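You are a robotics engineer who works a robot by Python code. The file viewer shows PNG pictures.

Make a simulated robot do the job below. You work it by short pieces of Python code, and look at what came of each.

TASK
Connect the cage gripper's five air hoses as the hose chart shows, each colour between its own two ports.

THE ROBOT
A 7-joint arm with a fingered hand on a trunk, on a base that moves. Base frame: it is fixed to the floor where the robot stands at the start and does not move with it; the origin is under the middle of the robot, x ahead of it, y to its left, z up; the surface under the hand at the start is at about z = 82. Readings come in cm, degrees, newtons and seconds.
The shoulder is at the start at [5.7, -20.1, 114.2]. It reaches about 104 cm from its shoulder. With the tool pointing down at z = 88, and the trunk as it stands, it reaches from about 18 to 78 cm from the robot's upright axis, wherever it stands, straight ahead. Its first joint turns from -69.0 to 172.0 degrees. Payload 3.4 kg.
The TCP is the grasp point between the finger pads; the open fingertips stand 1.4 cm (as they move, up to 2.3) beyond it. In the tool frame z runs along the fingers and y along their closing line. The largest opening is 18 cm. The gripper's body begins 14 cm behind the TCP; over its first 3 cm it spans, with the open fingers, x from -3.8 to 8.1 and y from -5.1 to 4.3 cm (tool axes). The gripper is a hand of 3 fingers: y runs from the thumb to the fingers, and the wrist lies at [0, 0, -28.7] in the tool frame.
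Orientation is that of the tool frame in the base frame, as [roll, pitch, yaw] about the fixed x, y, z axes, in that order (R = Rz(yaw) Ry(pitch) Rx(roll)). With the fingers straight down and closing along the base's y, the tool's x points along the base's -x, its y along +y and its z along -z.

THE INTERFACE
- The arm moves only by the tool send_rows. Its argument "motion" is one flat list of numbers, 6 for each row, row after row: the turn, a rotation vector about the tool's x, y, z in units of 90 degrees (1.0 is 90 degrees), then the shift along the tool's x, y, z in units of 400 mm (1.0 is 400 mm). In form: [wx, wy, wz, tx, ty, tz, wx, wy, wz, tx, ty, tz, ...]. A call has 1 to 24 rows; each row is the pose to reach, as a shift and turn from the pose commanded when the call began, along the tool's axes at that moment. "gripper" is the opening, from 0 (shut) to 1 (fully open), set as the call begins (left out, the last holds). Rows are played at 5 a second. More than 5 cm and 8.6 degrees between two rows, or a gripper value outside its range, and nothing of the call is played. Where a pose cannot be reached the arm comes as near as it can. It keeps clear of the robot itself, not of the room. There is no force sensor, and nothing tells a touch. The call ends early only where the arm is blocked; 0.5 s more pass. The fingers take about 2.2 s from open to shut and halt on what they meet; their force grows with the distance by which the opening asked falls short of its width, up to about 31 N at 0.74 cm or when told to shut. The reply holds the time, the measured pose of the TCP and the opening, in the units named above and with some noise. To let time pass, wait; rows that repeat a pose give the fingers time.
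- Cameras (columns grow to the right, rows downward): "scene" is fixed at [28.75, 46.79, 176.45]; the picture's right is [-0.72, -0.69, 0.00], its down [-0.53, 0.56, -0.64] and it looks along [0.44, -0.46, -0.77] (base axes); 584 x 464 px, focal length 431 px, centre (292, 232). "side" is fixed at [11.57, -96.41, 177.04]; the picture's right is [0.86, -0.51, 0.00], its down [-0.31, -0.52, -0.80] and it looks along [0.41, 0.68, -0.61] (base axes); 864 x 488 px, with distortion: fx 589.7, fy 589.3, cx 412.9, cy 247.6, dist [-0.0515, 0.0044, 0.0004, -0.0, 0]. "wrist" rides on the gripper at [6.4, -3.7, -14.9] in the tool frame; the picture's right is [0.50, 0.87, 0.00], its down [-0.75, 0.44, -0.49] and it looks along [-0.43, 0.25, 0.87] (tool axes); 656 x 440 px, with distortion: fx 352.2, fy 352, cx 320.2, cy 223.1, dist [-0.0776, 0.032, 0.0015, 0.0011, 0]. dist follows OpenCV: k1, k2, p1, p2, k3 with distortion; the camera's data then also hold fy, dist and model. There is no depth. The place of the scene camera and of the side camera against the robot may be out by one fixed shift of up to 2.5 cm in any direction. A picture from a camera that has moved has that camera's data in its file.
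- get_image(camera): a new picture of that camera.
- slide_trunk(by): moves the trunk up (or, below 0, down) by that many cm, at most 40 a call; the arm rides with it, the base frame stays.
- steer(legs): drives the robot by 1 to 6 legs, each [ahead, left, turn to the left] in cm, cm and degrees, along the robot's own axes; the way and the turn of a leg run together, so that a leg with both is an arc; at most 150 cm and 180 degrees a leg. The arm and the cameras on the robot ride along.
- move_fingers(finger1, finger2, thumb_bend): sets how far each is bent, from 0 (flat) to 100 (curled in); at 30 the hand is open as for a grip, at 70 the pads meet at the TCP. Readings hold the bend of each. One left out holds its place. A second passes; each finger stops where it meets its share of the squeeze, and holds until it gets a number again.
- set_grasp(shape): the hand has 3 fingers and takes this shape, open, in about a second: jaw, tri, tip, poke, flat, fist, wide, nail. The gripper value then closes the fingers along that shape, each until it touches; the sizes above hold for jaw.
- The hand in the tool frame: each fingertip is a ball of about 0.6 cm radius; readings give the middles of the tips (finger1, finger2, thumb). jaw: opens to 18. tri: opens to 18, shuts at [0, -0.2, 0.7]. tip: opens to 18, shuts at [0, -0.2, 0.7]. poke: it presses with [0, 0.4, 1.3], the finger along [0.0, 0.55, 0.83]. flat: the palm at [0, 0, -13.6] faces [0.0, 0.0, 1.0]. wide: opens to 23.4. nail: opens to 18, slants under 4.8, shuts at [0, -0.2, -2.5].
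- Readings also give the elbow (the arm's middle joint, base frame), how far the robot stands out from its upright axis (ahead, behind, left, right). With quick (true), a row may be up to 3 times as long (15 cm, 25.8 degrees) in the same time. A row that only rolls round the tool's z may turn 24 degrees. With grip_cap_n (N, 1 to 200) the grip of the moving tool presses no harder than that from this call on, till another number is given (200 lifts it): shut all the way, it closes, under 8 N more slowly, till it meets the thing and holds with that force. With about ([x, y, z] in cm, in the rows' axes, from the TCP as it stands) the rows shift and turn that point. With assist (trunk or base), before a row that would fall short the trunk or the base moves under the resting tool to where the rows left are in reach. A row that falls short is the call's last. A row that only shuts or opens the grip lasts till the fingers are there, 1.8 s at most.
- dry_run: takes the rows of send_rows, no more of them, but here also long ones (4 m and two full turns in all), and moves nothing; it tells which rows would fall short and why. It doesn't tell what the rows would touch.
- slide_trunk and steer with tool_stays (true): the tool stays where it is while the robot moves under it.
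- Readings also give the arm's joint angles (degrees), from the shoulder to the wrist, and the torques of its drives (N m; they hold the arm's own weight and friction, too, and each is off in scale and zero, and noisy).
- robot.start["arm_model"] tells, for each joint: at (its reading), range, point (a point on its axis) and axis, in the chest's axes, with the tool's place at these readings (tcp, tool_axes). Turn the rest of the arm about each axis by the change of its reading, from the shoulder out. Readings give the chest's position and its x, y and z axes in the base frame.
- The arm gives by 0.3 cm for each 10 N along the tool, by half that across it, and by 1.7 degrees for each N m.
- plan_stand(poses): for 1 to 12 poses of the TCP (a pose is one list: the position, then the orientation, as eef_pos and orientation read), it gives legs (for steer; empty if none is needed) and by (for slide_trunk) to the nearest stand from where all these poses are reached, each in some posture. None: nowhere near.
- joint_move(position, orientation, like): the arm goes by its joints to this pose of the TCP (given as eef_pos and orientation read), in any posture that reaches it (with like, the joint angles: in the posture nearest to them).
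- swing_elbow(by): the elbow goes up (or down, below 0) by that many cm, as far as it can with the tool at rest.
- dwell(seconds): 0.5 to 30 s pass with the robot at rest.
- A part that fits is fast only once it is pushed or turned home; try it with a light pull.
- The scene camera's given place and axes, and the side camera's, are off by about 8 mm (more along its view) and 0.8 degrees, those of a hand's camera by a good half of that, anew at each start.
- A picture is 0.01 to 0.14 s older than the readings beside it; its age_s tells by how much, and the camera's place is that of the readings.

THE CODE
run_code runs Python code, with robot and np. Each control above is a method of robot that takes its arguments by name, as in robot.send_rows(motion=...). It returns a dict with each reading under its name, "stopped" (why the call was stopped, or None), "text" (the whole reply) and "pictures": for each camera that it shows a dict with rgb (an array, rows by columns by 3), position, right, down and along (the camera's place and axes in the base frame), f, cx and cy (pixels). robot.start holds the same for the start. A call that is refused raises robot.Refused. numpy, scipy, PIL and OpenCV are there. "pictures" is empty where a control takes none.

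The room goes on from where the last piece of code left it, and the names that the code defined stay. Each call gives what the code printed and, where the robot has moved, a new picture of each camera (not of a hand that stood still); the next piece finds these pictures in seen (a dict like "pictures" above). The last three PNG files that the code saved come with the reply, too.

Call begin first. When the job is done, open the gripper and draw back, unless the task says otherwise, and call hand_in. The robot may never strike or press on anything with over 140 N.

Request:
begin()

```text
The code runs in /workdir/runs/start0.
t: 0.0
eef_pos: [38.7, -21.94, 120.25]
orientation: [179.8, 0.1, 179.9]
grip_width: 17.97
shape: jaw
bend: [30.0, 30.0, 30.0]
fingertips: [[8.32, 4.87, 0.72], [-8.3, 4.74, 0.68], [0.02, -9.57, 0.69]]
joint angles: [8.8, 146.9, 18.9, 104.7, -30.7, 89.1, 113.7]
joint torques: [8.14, 7.63, 4.52, -6.88, 0.72, 0.06, -0.11]
elbow: [7.71, -40.18, 147.11]
trunk travel left (down, up): [-25.0, 29.2]
robot x, y, heading: [0.2, -0.35, -0.0]
stands out: [47.9, 25.5, 23.7, 49.1]
chest position: [3.91, -0.64, 114.24]
chest axes: [[0.9921, 0.0005, -0.1257], [0.0, 1.0, 0.0042], [0.1257, -0.0042, 0.9921]]
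at 0 s; pictures: scene, wrist, side
```

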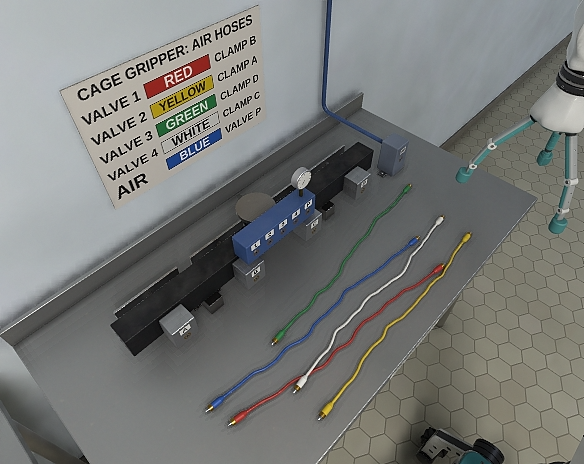

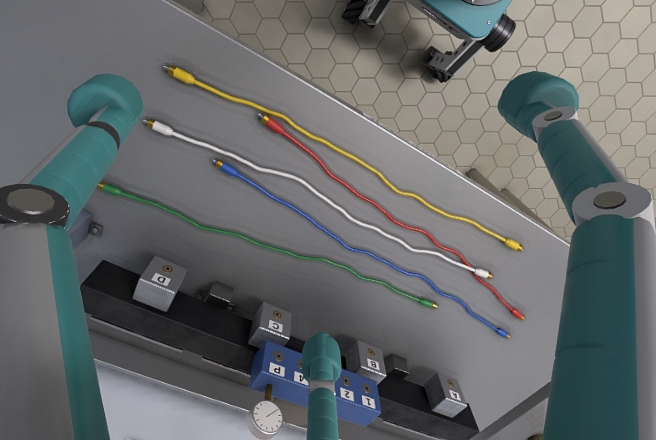

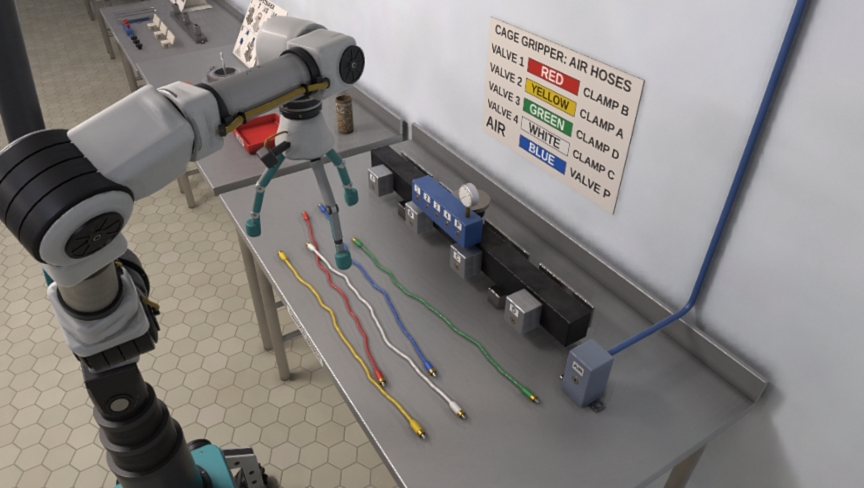

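```python
import cv2, json
from PIL import Image
s=robot.start
for k,v in s.items():
    if k!='pictures': print(k, v)
for c,p in s['pictures'].items():
    print(c,{k:(v if k!='rgb' else v.shape) for k,v in p.items()})
def crop(p,box,scale,name):
    im=p['rgb'] if isinstance(p,dict) else p
    x0,y0,x1,y1=box
    o=cv2.resize(im[y0:y1,x0:x1],None,fx=scale,fy=scale,interpolation=cv2.INTER_CUBIC)
    Image.fromarray(o).save(name)
crop(s['pictures']['scene'],(100,110,480,440),3,'a.png')
crop(s['pictures']['wrist'],(60,30,560,440),2.5,'b.png')
crop(s['pictures']['side'],(250,120,660,460),3,'c.png')
```

```text
stopped None
text t: 0.0
eef_pos: [38.7, -21.94, 120.25]
orientation: [179.8, 0.1, 179.9]
grip_width: 17.97
shape: jaw
bend: [30.0, 30.0, 30.0]
fingertips: [[8.32, 4.87, 0.72], [-8.3, 4.74, 0.68], [0.02, -9.57, 0.69]]
joint angles: [8.8, 146.9, 18.9, 104.7, -30.7, 89.1, 113.7]
joint torques: [8.14, 7.63, 4.52, -6.88, 0.72, 0.06, -0.11]
elbow: [7.71, -40.18, 147.11]
trunk travel left (down, up): [-25.0, 29.2]
robot x, y, heading: [0.2, -0.35, -0.0]
stands out: [47.9, 25.5, 23.7, 49.1]
chest position: [3.91, -0.64, 114.24]
chest axes: [[0.9921, 0.0005, -0.1257], [0.0, 1.0, 0.0042], [0.1257, -0.0042, 0.9921]]
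t 0.0
eef_pos [38.7, -21.94, 120.25]
orientation [179.8, 0.1, 179.9]
grip_width 17.97
shape jaw
bend [30.0, 30.0, 30.0]
fingertips [[8.32, 4.87, 0.72], [-8.3, 4.74, 0.68], [0.02, -9.57, 0.69]]
joint angles [8.8, 146.9, 18.9, 104.7, -30.7, 89.1, 113.7]
joint torques [8.14, 7.63, 4.52, -6.88, 0.72, 0.06, -0.11]
elbow [7.71, -40.18, 147.11]
trunk travel left (down, up) [-25.0, 29.2]
robot x, y, heading [0.2, -0.35, -0.0]
stands out [47.9, 25.5, 23.7, 49.1]
chest position [3.91, -0.64, 114.24]
chest axes [[0.9921, 0.0005, -0.1257], [0.0, 1.0, 0.0042], [0.1257, -0.0042, 0.9921]]
arm_model {'at': [8.79, 146.91, 18.89, 104.71, -30.65, 89.09, 113.75], 'range': [[-66.0, 170.0], [-23.0, 147.0], [-147.0, 147.0], [2.0, 144.0], [-164.0, 164.0], [-115.0, 115.0], [-172.0, 172.0]], 'point': [[1.74, -12.12, 0.09], [1.73, -19.62, 0.12], [0.23, -25.88, 9.7], [-0.36, -39.61, 33.08], [10.33, -36.52, 37.05], [29.69, -20.76, 39.05], [30.4, -20.8, 33.6]], 'axis': [[-0.0005, -1.0, 0.0042], [-0.9879, -0.0001, -0.1549], [-0.1301, -0.5424, 0.83], [-0.3994, 0.7949, 0.4568], [0.9108, 0.4009, 0.0988], [-0.3969, 0.916, -0.0578], [0.1281, -0.007, -0.9917]], 'slides': [False, False, False, False, False, False, False], 'tcp': [33.37, -20.96, 10.57], 'tool_axes': [[-0.9918, 0.0018, -0.1281], [0.0027, 1.0, -0.0067], [0.1281, -0.007, -0.9917]]}
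scene {'position': array([ 28.75,  46.79, 176.45]), 'right': array([-0.7219, -0.692 ,  0.    ]), 'down': array([-0.5342,  0.5573, -0.6356]), 'along': array([ 0.4398, -0.4589, -0.772 ]), 'f': 430.8, 'cx': 292.0, 'cy': 232.0, 'age_s': 0.044, 'rgb': (464, 584, 3)}
wrist {'position': array([ 32.33, -25.88, 135.17]), 'right': array([-4.974e-01,  8.675e-01, -4.000e-04]), 'down': array([0.7551, 0.4332, 0.4922]), 'along': array([ 0.4271,  0.2444, -0.8705]), 'f': 352.2, 'cx': 320.2, 'cy': 223.1, 'fy': 352.0, 'dist': array([-0.0776,  0.032 ,  0.0015,  0.0011,  0.    ]), 'model': 'radial', 'age_s': 0.036, 'rgb': (440, 656, 3)}
side {'position': array([ 11.57, -96.41, 177.04]), 'right': array([ 0.8584, -0.513 ,  0.    ]), 'down': array([-0.3104, -0.5194, -0.7962]), 'along': array([ 0.4084,  0.6834, -0.6051]), 'f': 589.7, 'cx': 412.9, 'cy': 247.6, 'fy': 589.3, 'dist': array([-0.0515,  0.0044,  0.0004, -0.    ,  0.    ]), 'model': 'radial', 'age_s': 0.029, 'rgb': (488, 864, 3)}
at 0 s; pictures: a.png, b.png, c.png
```

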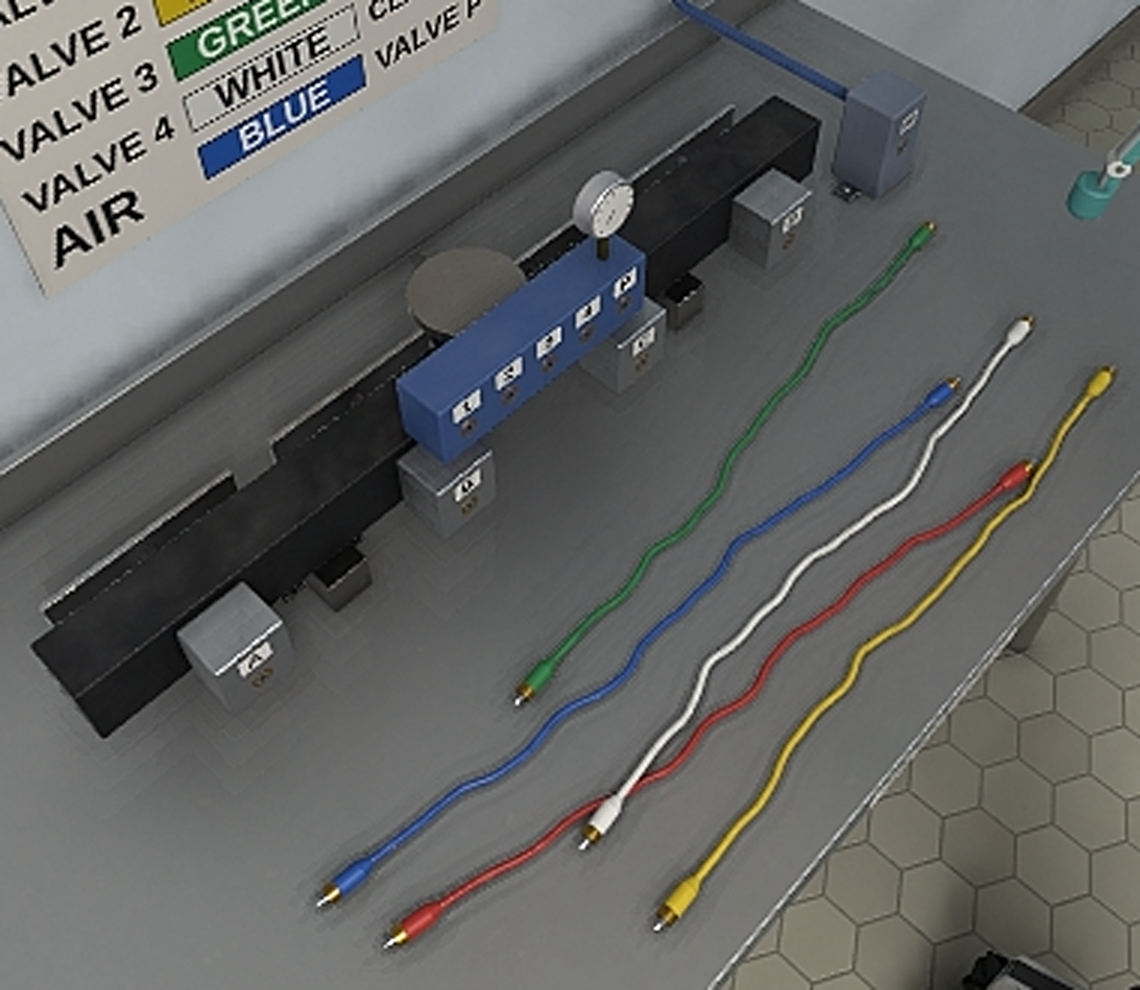

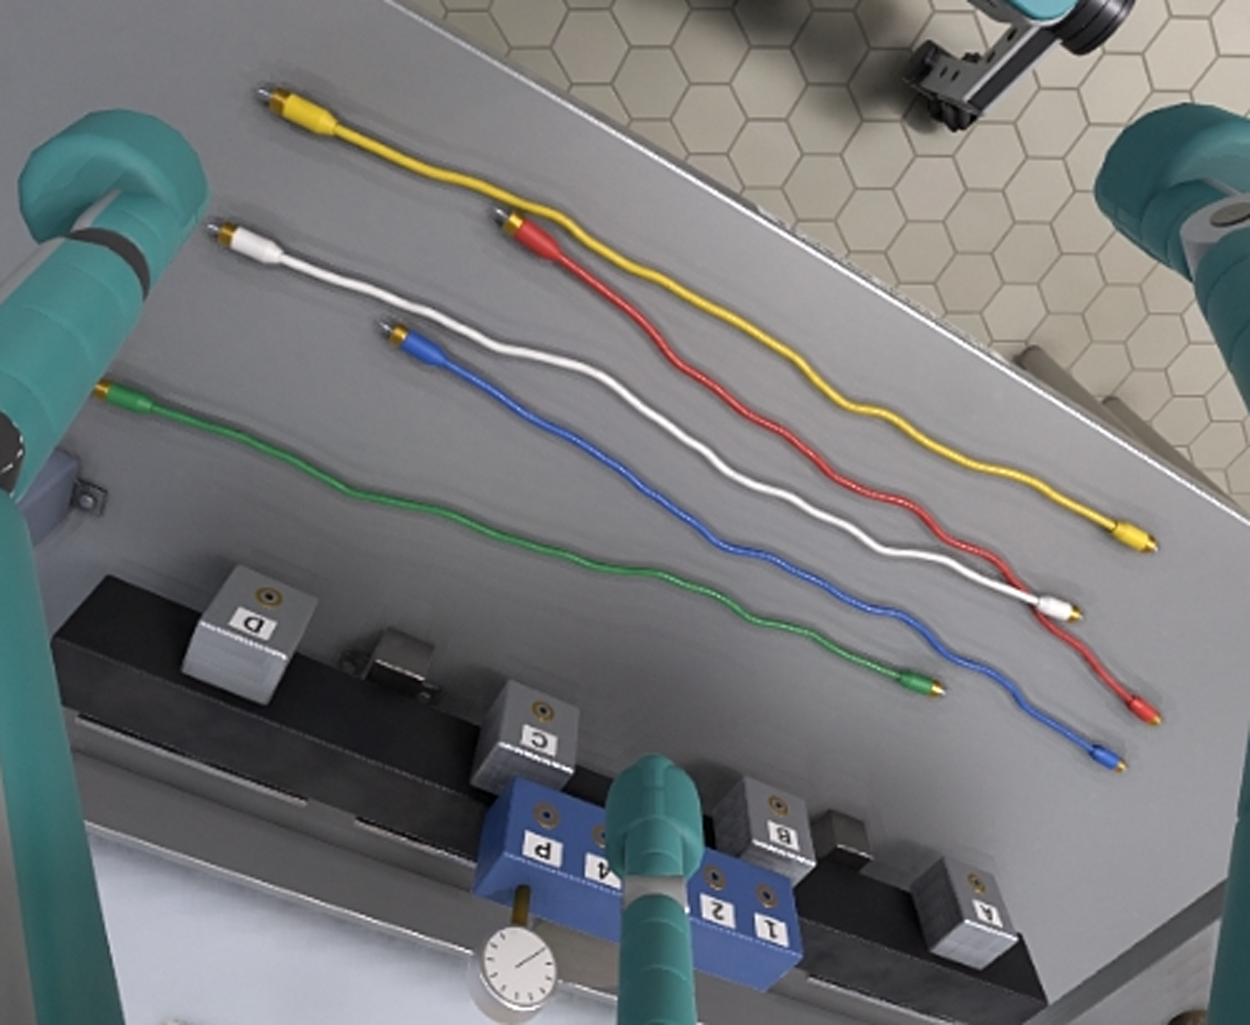

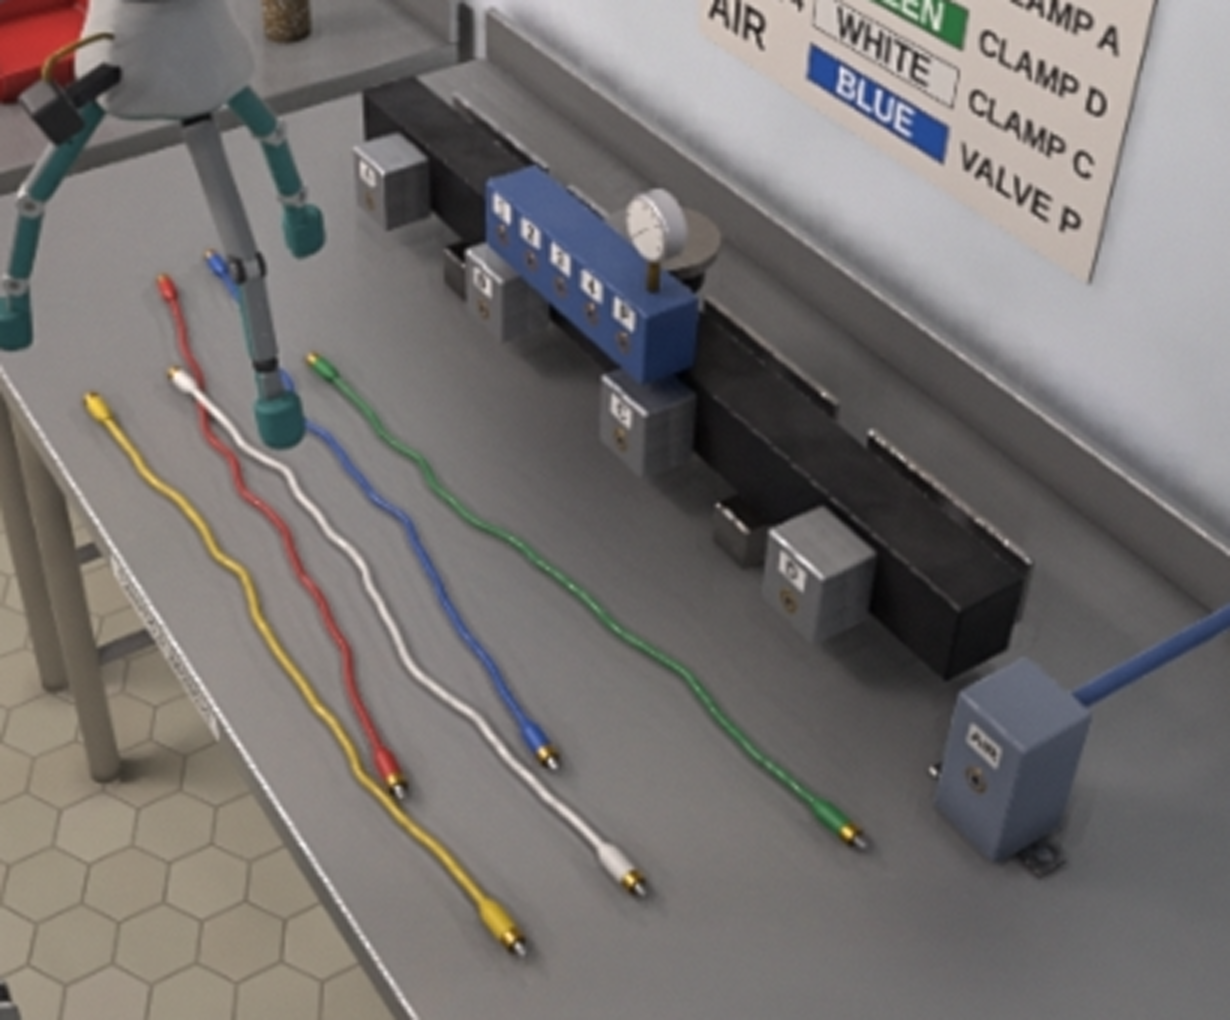

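```python
lib = r'''
import numpy as np, cv2, time, pickle
from PIL import Image
from scipy.spatial.transform import Rotation as Rot
np.set_printoptions(precision=3, suppress=True, linewidth=160)
def Kd(p):
    K=np.array([[p['f'],0,p['cx']],[0,p.get('fy',p['f']),p['cy']],[0,0,1.]])
    return K, np.array(p.get('dist',np.zeros(5)),float)
def camR(p):
    M=np.array([p['right'],p['down'],p['along']],float).T
    U,_,Vt=np.linalg.svd(M); return U@Vt
def ray(p,uv):
    K,d=Kd(p)
    n=cv2.undistortPointsIter(np.array(uv,float).reshape(1,1,2),K,d,None,None,(3,50,1e-9)).ravel()
    v=camR(p)@np.array([n[0],n[1],1.]); return np.array(p['position'],float), v/np.linalg.norm(v)
def proj(p,X):
    K,d=Kd(p); X=np.atleast_2d(np.array(X,float))
    c=(X-np.array(p['position']))@camR(p)
    uv,_=cv2.projectPoints(c,np.zeros(3),np.zeros(3),K,d); uv=uv.reshape(-1,2)
    return uv[0] if len(uv)==1 else uv
def onz(p,uv,z):
    o,v=ray(p,uv); return o+v*(z-o[2])/v[2]
def onplane(p,uv,P,n):
    o,v=ray(p,uv); return o+v*np.dot(np.array(P)-o,n)/np.dot(v,n)
def tri(obs):
    A=np.zeros((3,3));b=np.zeros(3)
    for p,uv in obs:
        o,v=ray(p,uv); M=np.eye(3)-np.outer(v,v); A+=M;b+=M@o
    X=np.linalg.solve(A,b)
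    return X,[float(np.round(np.linalg.norm(proj(p,X)-np.array(uv)),2)) for p,uv in obs]
def crop(p,box,scale,name=None,grid=0,marks=None):
    im=p['rgb'] if isinstance(p,dict) else p
    x0,y0,x1,y1=[int(b) for b in box]
    x0=max(x0,0);y0=max(y0,0);x1=min(x1,im.shape[1]);y1=min(y1,im.shape[0])
    o=np.ascontiguousarray(cv2.resize(im[y0:y1,x0:x1],None,fx=scale,fy=scale,interpolation=cv2.INTER_CUBIC))
    f=lambda u,v:(int(round((u-x0+.5)*scale-.5)),int(round((v-y0+.5)*scale-.5)))
    if grid:
        for x in range((x0+grid-1)//grid*grid,x1,grid):
            a=f(x,y0)[0]; cv2.line(o,(a,0),(a,8),(255,255,0),1); cv2.putText(o,str(x),(a-12,20),0,0.4,(255,255,0),1)
        for y in range((y0+grid-1)//grid*grid,y1,grid):
            a=f(x0,y)[1]; cv2.line(o,(0,a),(8,a),(255,255,0),1); cv2.putText(o,str(y),(10,a+4),0,0.4,(255,255,0),1)
        for x in range((x0+grid-1)//grid*grid,x1,grid):
            for y in range((y0+grid-1)//grid*grid,y1,grid):
                cv2.circle(o,f(x,y),1,(255,255,0),-1)
    if marks is not None:
        for m in np.atleast_2d(marks):
            cv2.drawMarker(o,f(m[0],m[1]),(255,0,255),cv2.MARKER_CROSS,9,1)
    if name: Image.fromarray(o).save(name)
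    return o
def R_of(rpy): return Rot.from_euler('xyz',rpy,degrees=True).as_matrix()
def rpy_of(R): return Rot.from_matrix(R).as_euler('xyz',degrees=True)
'''
open('lib.py','w').write(lib); exec(lib)
P0=s['pictures']
def sc(u,v): return (100+u/3-.33,110+v/3-.33)
def wr(u,v): return (60+u/2.5-.3,30+v/2.5-.3)
def sd(u,v): return (250+u/3-.33,120+v/3-.33)
pts={'A':(sc(262,678),wr(977,884),sd(369,199)),'B':(sc(469,506),wr(778,805),sd(484,309)),'C':(sc(642,362),wr(542,711),sd(620,437)),'D':(sc(789,240),wr(268,597),sd(789,600)),
'1':(sc(468,428),wr(766,895),sd(502,236)),'2':(sc(510,394),wr(714,877),sd(531,260)),'P':(sc(625,303),wr(546,815),sd(623,340)),
'ytipR':(sc(1110,368),wr(262,95),sd(521,950)),'ytipL':(sc(657,928),wr(1158,547),sd(90,393)),'gtipL':(sc(517,703),wr(945,691),sd(309,355)),'wtipR':(sc(1030,317),wr(211,230),sd(643,890))}
for k,(a,b,c) in pts.items():
    print(k,tri([(P0['scene'],a),(P0['wrist'],b),(P0['side'],c)]))
print(tri([(P0['scene'],sc(903,147)),(P0['side'],sd(975,779))]))
for n,uv in dict(yR=(300,112),yL=(1135,537),rR=(535,238),rL=(1143,710),wR=(255,246),wL=(1055,607),bR=(420,347),bL=(1106,757),gR=(128,399),gL=(918,683)).items():
    print(n,onz(P0['wrist'],wr(*uv),82.7))
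```

```text
A (array([75.285, 31.753, 88.956]), [2.14, 6.89, 4.55])
B (array([75.235, 10.913, 89.013]), [1.99, 5.47, 4.01])
C (array([75.03 , -9.765, 89.446]), [1.91, 4.46, 3.8])
D (array([ 75.018, -30.415,  89.471]), [1.43, 2.08, 3.27])
1 (array([76.184,  9.369, 96.974]), [1.61, 6.38, 4.27])
2 (array([76.129,  4.901, 97.15 ]), [1.57, 6.07, 4.22])
P (array([75.943, -8.232, 97.433]), [1.43, 5.34, 4.14])
ytipR (array([ 46.203, -41.927,  84.533]), [2.21, 3.4, 0.76])
ytipL (array([43.66 , 23.642, 84.061]), [2.94, 6.9, 3.72])
gtipL (array([62.101, 18.719, 84.222]), [2.26, 5.67, 3.68])
wtipR (array([ 54.825, -42.213,  84.705]), [2.12, 1.89, 1.74])
(array([ 75.106, -49.066,  89.471]), [1.97, 3.17])
yR [ 47.017 -40.358  82.7  ]
yL [44.499 21.389 82.7  ]
rR [ 46.936 -25.519  82.7  ]
rL [56.496 34.583 82.7  ]
wR [ 55.662 -40.193  82.7  ]
wL [52.184 20.623 82.7  ]
bR [ 56.736 -28.823  82.7  ]
bL [62.01  35.809 82.7  ]
gR [ 69.786 -44.638  82.7  ]
gL [63.317 16.242 82.7  ]
at 0 s; pictures: none, as the robot has not moved
```

```python
lib2 = r'''
LAST={}
def upd(r):
    if 'eef_pos' in r:
        LAST.clear(); LAST.update(r)
    return r
def pose(r=None):
    r=r or LAST
    return np.array(r['eef_pos'],float), R_of(r['orientation'])
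def brief(r=None):
    r=r or LAST
    print('t',r['t'],'pos',r['eef_pos'],'rpy',r['orientation'],'w',r['grip_width'],'stop',r['stopped'],'q',r['joint angles'])
def rows_rel(dp,dR,step=3.0,astep=6.0,nmin=1):
    rv=Rot.from_matrix(dR).as_rotvec(degrees=True)
    n=int(max(nmin,np.ceil(np.linalg.norm(dp)/step),np.ceil(np.linalg.norm(rv)/astep)))
    return n,rv
def goto(p,R=None,step=3.0,astep=6.0,**kw):
    p=np.array(p,float)
    for it in range(12):
        p0,R0=pose()
        R1=R0 if R is None else R
        dp=R0.T@(p-p0); n,rv=rows_rel(dp,R0.T@R1,step,astep)
        m=min(n,24)
        mo=[]
        for i in range(1,m+1):
            mo+=list(rv*i/n/90)+list(dp*i/n/40)
        r=upd(robot.send_rows(motion=[float(x) for x in mo],**kw))
        if r['stopped']: 
            print('STOPPED',r['stopped']); return r
        if m==n: break
    return r
def rel(d,rot=(0,0,0),step=1.0,astep=4.0,nmin=1,**kw):
    # d, rot in base axes
    p0,R0=pose()
    dp=R0.T@np.array(d,float); rv=R0.T@np.array(rot,float)
    n=int(max(nmin,np.ceil(np.linalg.norm(dp)/step),np.ceil(np.linalg.norm(rv)/astep)))
    assert n<=24
    mo=[]
    for i in range(1,n+1): mo+=list(rv*i/n/90)+list(dp*i/n/40)
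    r=upd(robot.send_rows(motion=[float(x) for x in mo],**kw))
    if r['stopped']: print('STOPPED',r['stopped'])
    return r
def grip(g,n=1,**kw):
    return upd(robot.send_rows(motion=[0.]*(6*n),gripper=float(g),**kw))
def dry(p,R):
    p0,R0=pose(); rv=Rot.from_matrix(R0.T@R).as_rotvec(degrees=True); dp=R0.T@(np.array(p)-p0)
    return robot.dry_run(motion=[float(x) for x in list(rv/90)+list(dp/40)])['text']
'''
open('lib2.py','w').write(lib2); exec(lib2)
upd(s)
r=grip(0.12)
print(r['text']); print(r.keys(), r['pictures'].keys())
r2=robot.get_image(camera='wrist'); print(r2.keys()); print(r2['text'])
for i in range(5):
    r=upd(robot.dwell(seconds=0.5)); brief()
crop(robot.get_image(camera='side')['pictures']['side'],(220,60,400,280),4,'a.png');
```

```text
t: 3.4
eef_pos: [38.56, -21.9, 120.4]
orientation: [179.8, 0.1, 179.9]
grip_width: 2.06
shape: jaw
bend: [65.0, 65.0, 66.0]
fingertips: [[1.54, 0.94, 0.84], [-1.51, 0.87, 0.74], [-0.01, -1.77, 0.82]]
joint angles: [8.9, 147.0, 19.0, 104.7, -30.5, 89.2, 113.8]
joint torques: [8.61, 8.06, 4.58, -6.53, 0.77, 0.15, -0.07]
elbow: [7.8, -39.72, 147.09]
joints allow a turn about the tool's z of: [50.0, -310.0]
trunk travel left (down, up): [-25.0, 29.2]
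robot x, y, heading: [0.2, -0.35, -0.0]
stands out: [45.5, 25.5, 23.7, 49.1]
chest position: [3.9, -0.64, 114.24]
chest axes: [[0.9921, 0.0005, -0.1257], [0.0, 1.0, 0.0042], [0.1257, -0.0041, 0.9921]]
dict_keys(['stopped', 'text', 't', 'eef_pos', 'orientation', 'grip_width', 'shape', 'bend', 'fingertips', 'joint angles', 'joint torques', 'elbow', "joints allow a turn about the tool's z of", 'trunk travel left (down, up)', 'robot x, y, heading', 'stands out', 'chest position', 'chest axes', 'pictures']) dict_keys([])
dict_keys(['stopped', 'text', 'taken', 'pictures'])
taken
t 3.9 pos [38.55, -21.9, 120.4] rpy [179.8, 0.1, 179.9] w 2.06 stop None q [8.9, 147.0, 19.0, 104.7, -30.5, 89.2, 113.8]
t 4.4 pos [38.56, -21.9, 120.39] rpy [179.8, 0.1, 179.9] w 2.06 stop None q [8.9, 147.0, 19.0, 104.7, -30.5, 89.2, 113.8]
t 4.9 pos [38.56, -21.9, 120.39] rpy [179.8, 0.1, 179.9] w 2.06 stop None q [8.9, 147.0, 19.0, 104.7, -30.5, 89.2, 113.8]
t 5.4 pos [38.56, -21.9, 120.39] rpy [179.8, 0.1, 179.9] w 2.06 stop None q [8.9, 147.0, 19.0, 104.7, -30.5, 89.2, 113.8]
t 6.0 pos [38.56, -21.9, 120.39] rpy [179.8, 0.1, 179.9] w 2.06 stop None q [8.9, 147.0, 19.0, 104.7, -30.5, 89.2, 113.8]
at 6 s; pictures: scene, wrist, side, a.png
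```

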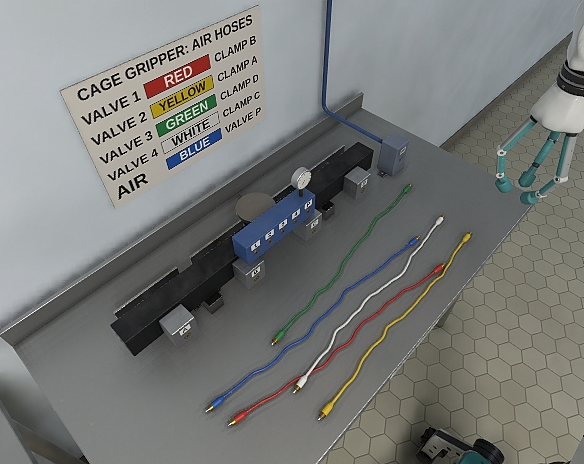

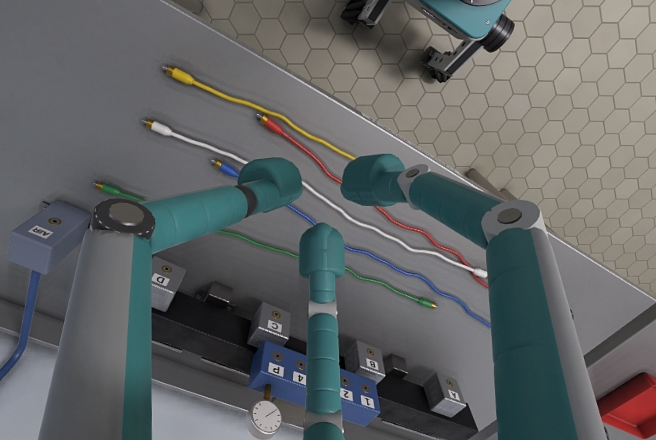

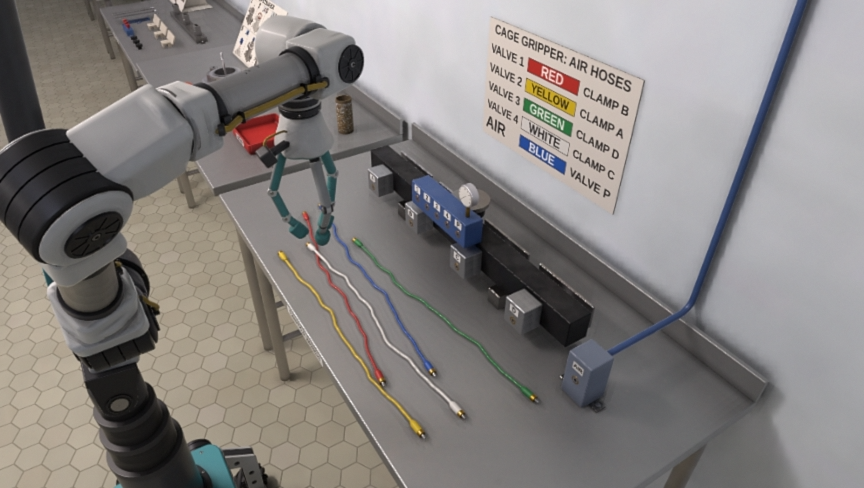

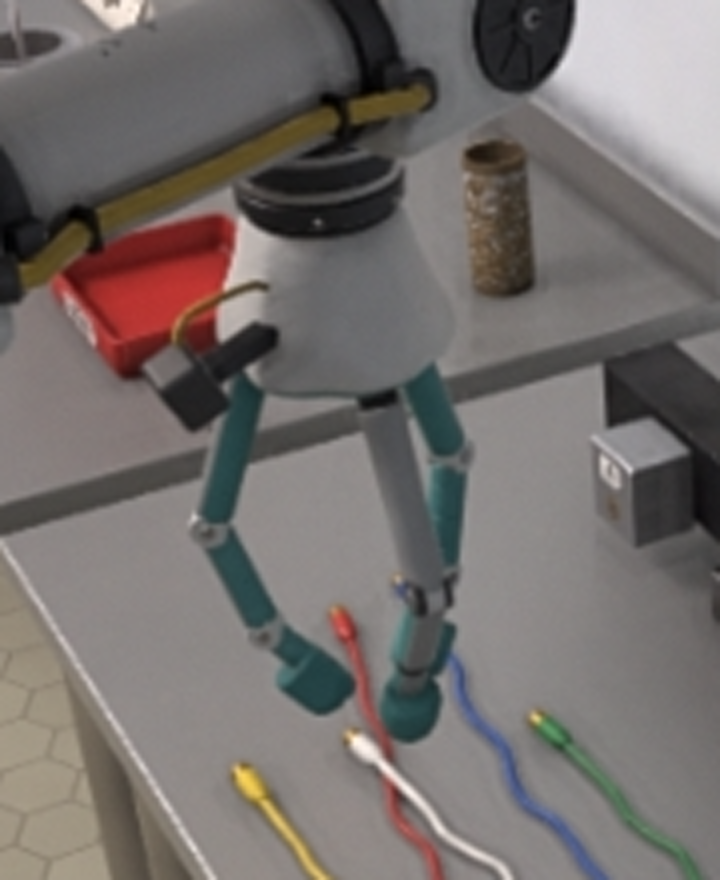

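```python
def look(cam='wrist'):
    p=robot.get_image(camera=cam)['pictures'][cam]
    p=dict(p); p['tcp']=pose(); p['tips']=np.array(LAST['fingertips']); p['q']=LAST['joint angles']
    return p
def intool(p):
    t,R=p['tcp']; q=dict(p)
    q['position']=R.T@(np.array(p['position'])-t)
    for k in ('right','down','along'): q[k]=R.T@np.array(p[k])
    return q
w=look(); wt=intool(w); print(wt['position'],camR(wt).T)
crop(w,(220,130,450,330),5,'a.png',marks=proj(wt,w['tips']))
for uv in [(122,214),(247,200)]:
    print('thumb',onplane(wt,uv,[0.7,0,0],[1,0,0]))
n=np.array([0.5,-0.866,0]); rr=np.array([.866,.5,0])
for uv in [(510,216),(412,173)]:
    X=onplane(wt,uv,n*0.7,n); print('f1',X,X@rr)
grip(0.0); w=look(); print(LAST['fingertips'],LAST['grip_width'])
crop(w,(220,130,450,330),5,'b.png',marks=proj(intool(w),w['tips']))
crop(look('scene'),(480,80,584,220),7,'c.png');
```

```text
[  6.277  -3.859 -14.905] [[ 0.499  0.867  0.   ]
 [-0.755  0.435 -0.49 ]
 [-0.425  0.244  0.871]]
thumb [ 0.7   -6.012 -7.781]
thumb [ 0.7   -3.456 -4.394]
f1 [ 5.132  2.154 -7.447] 5.52115623042799
f1 [ 3.873  1.428 -2.739] 4.067474058132996
[[0.43, 0.41, 0.67], [-0.38, 0.45, 0.72], [0.0, -0.19, 0.64]] 0.02
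at 7 s; pictures: scene, wrist, side, a.png, b.png, c.png
```

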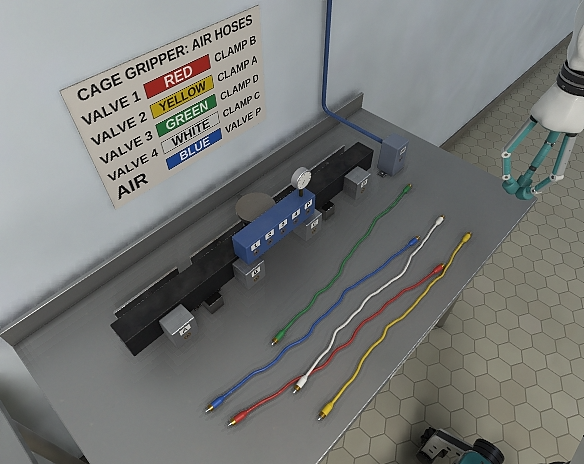

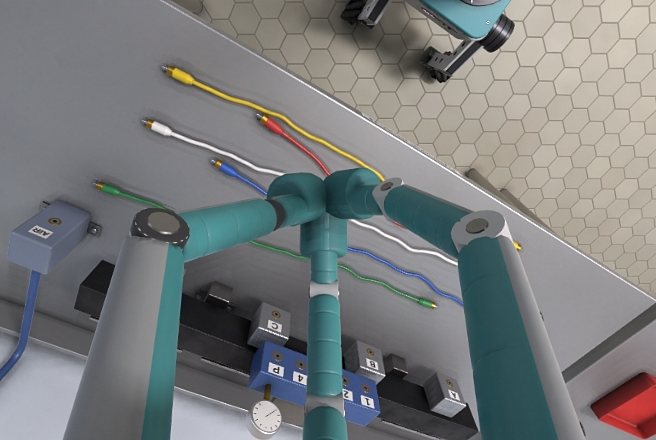

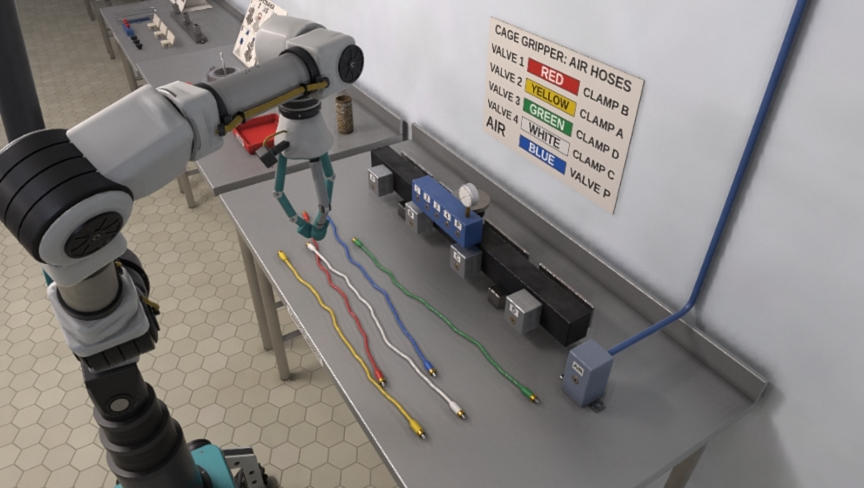

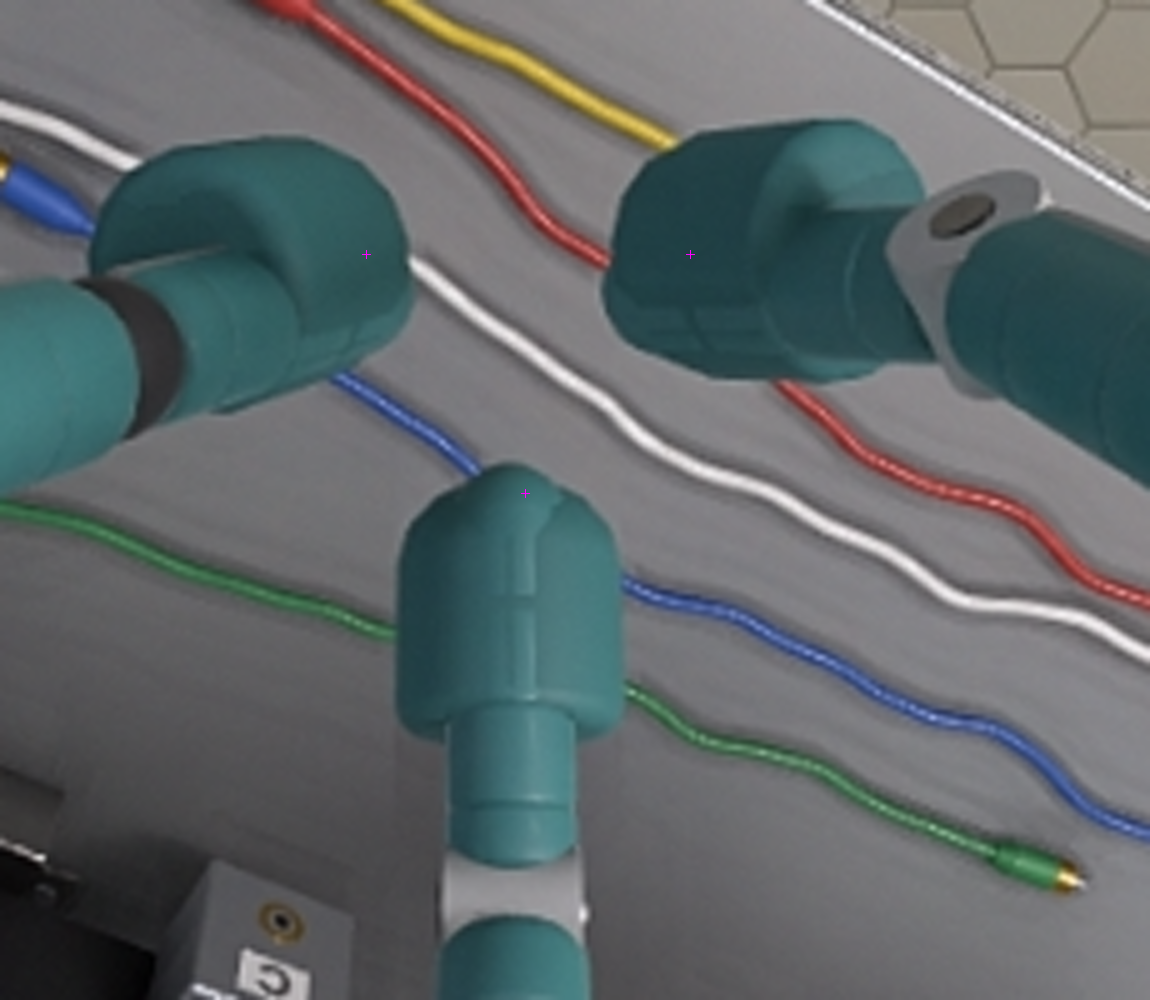

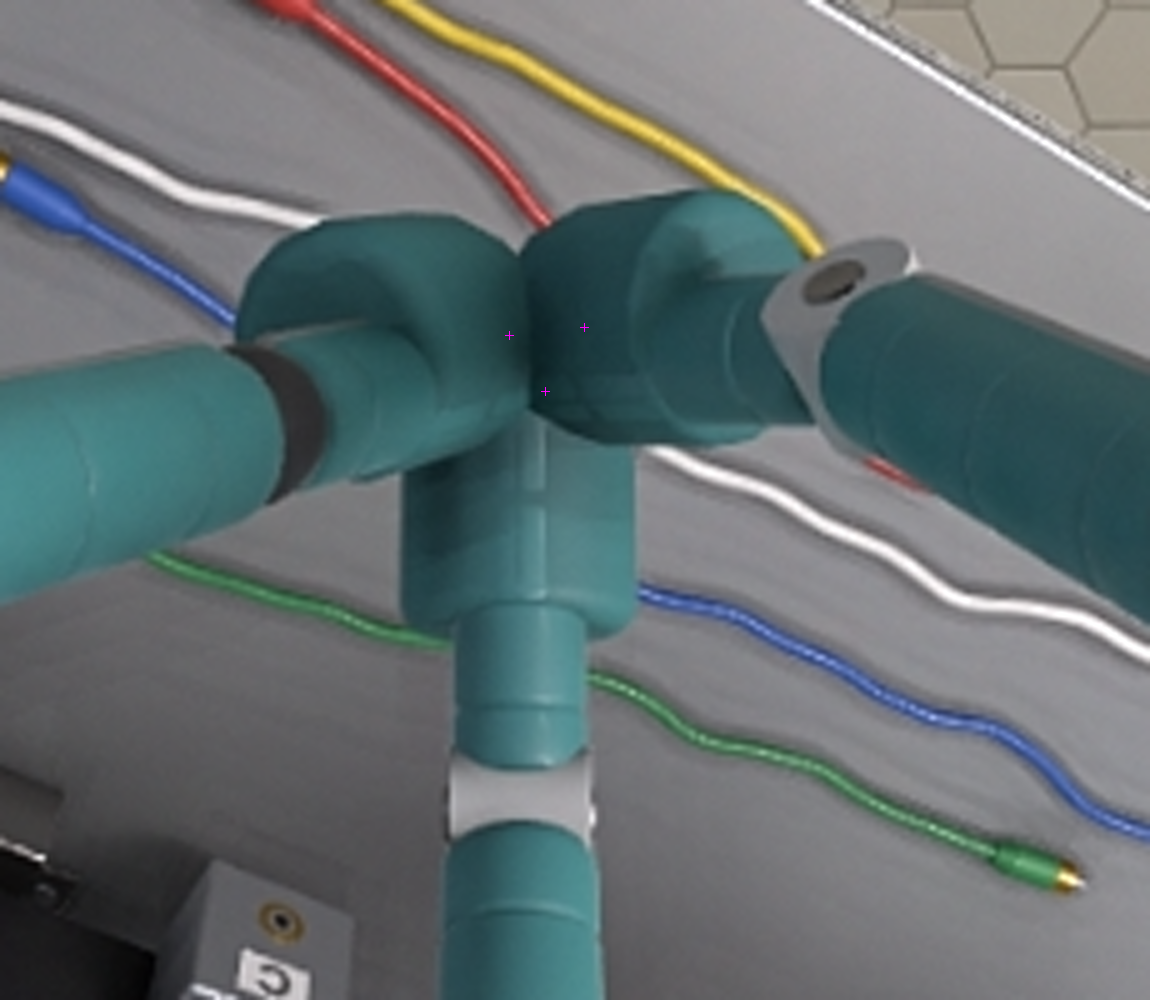

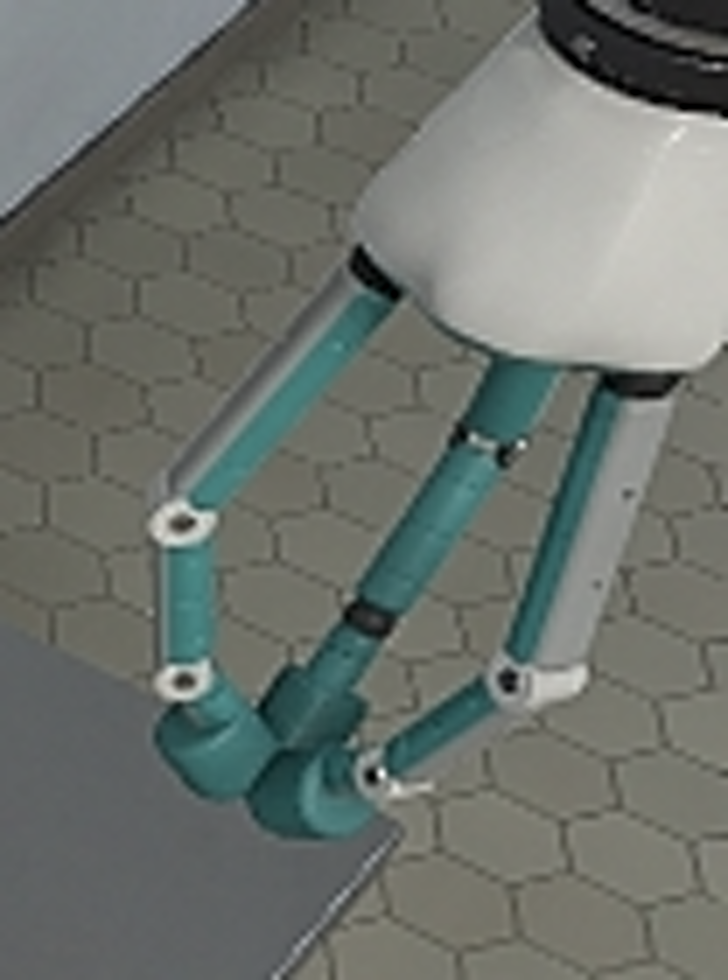

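```python
def Rt(yaw=180,tilt=0,roll=0):
    return Rot.from_euler('x',roll,degrees=True).as_matrix()@Rot.from_euler('y',-tilt,degrees=True).as_matrix()@R_of([180,0,yaw])
grip(1.0)
for p,R in [((50,-20,105),Rt(180,0)),((55,-10,103),Rt(180,30)),((55,-35,103),Rt(150,30)),((55,10,103),Rt(180,30)),((52,-35,95),Rt(90,0)),((52,20,95),Rt(270,0))]:
    print(p,dry(p,R))
V=[w]
goto((50,-20,105),Rt(180,0)); brief(); robot.dwell(seconds=0.5); upd(robot.dwell(seconds=0.5)); brief(); V.append(look())
goto((55,-10,103),Rt(180,30)); brief(); upd(robot.dwell(seconds=0.5)); brief(); V.append(look())
crop(V[1],(0,0,656,440),2,'a.png');crop(V[2],(0,0,656,440),2,'b.png');
```

```text
(50, -20, 105) every row is in reach
fingertips at the last pose, as now bent (base frame): [[41.7, -15.2, 104.3], [58.3, -15.2, 104.2], [50.0, -29.6, 104.3]]
(55, -10, 103) every row is in reach
fingertips at the last pose, as now bent (base frame): [[48.1, -5.2, 98.2], [62.6, -5.2, 106.4], [55.4, -19.6, 102.3]]
(55, -35, 103) every row is in reach
fingertips at the last pose, as now bent (base frame): [[51.2, -26.7, 100.1], [63.7, -35.0, 107.2], [51.2, -43.3, 100.0]]
(55, 10, 103) would fall short: row 1 (row 1: joint 2 at its end (1 is at the shoulder); short by 17.3 cm and 13.0 degrees; another posture of the arm reaches the last pose; with assist the robot looks for a place from which the rows are in reach)
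fingertips at the last pose, as now bent (base frame): [[48.1, 14.8, 98.2], [62.6, 14.8, 106.4], [55.4, 0.4, 102.3]]
(52, -35, 95) would fall short: row 1 (row 1: joint 2, 7 at its end (1 is at the shoulder); short by 4.7 cm and 14.0 degrees; another posture of the arm reaches the last pose; with assist the robot looks for a place from which the rows are in reach)
fingertips at the last pose, as now bent (base frame): [[56.8, -26.7, 94.4], [56.8, -43.3, 94.3], [42.4, -35.0, 94.3]]
(52, 20, 95) would fall short: row 1 (row 1: joint 2 at its end (1 is at the shoulder); short by 30.1 cm and 53.0 degrees; another posture of the arm reaches the last pose; with assist the robot looks for a place from which the rows are in reach)
fingertips at the last pose, as now bent (base frame): [[47.2, 11.7, 94.2], [47.2, 28.3, 94.1], [61.6, 20.0, 94.1]]
t 10.1 pos [49.85, -19.91, 105.06] rpy [179.8, 0.0, 179.9] w 17.98 stop None q [-25.8, 138.2, 40.3, 101.0, -52.3, 80.2, 127.7]
t 11.1 pos [49.82, -19.91, 105.03] rpy [179.8, 0.1, 179.9] w 17.98 stop None q [-25.7, 138.1, 40.2, 101.2, -52.3, 80.1, 127.7]
t 12.7 pos [54.91, -10.02, 103.01] rpy [-179.8, 29.8, -179.9] w 17.98 stop None q [-29.4, 144.4, 52.3, 116.5, -82.0, 61.5, 162.4]
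t 13.2 pos [54.92, -10.05, 103.01] rpy [-179.9, 29.8, -179.9] w 17.98 stop None q [-29.3, 144.4, 52.3, 116.6, -82.0, 61.5, 162.3]
at 13 s; pictures: scene, wrist, side, a.png, b.png
```

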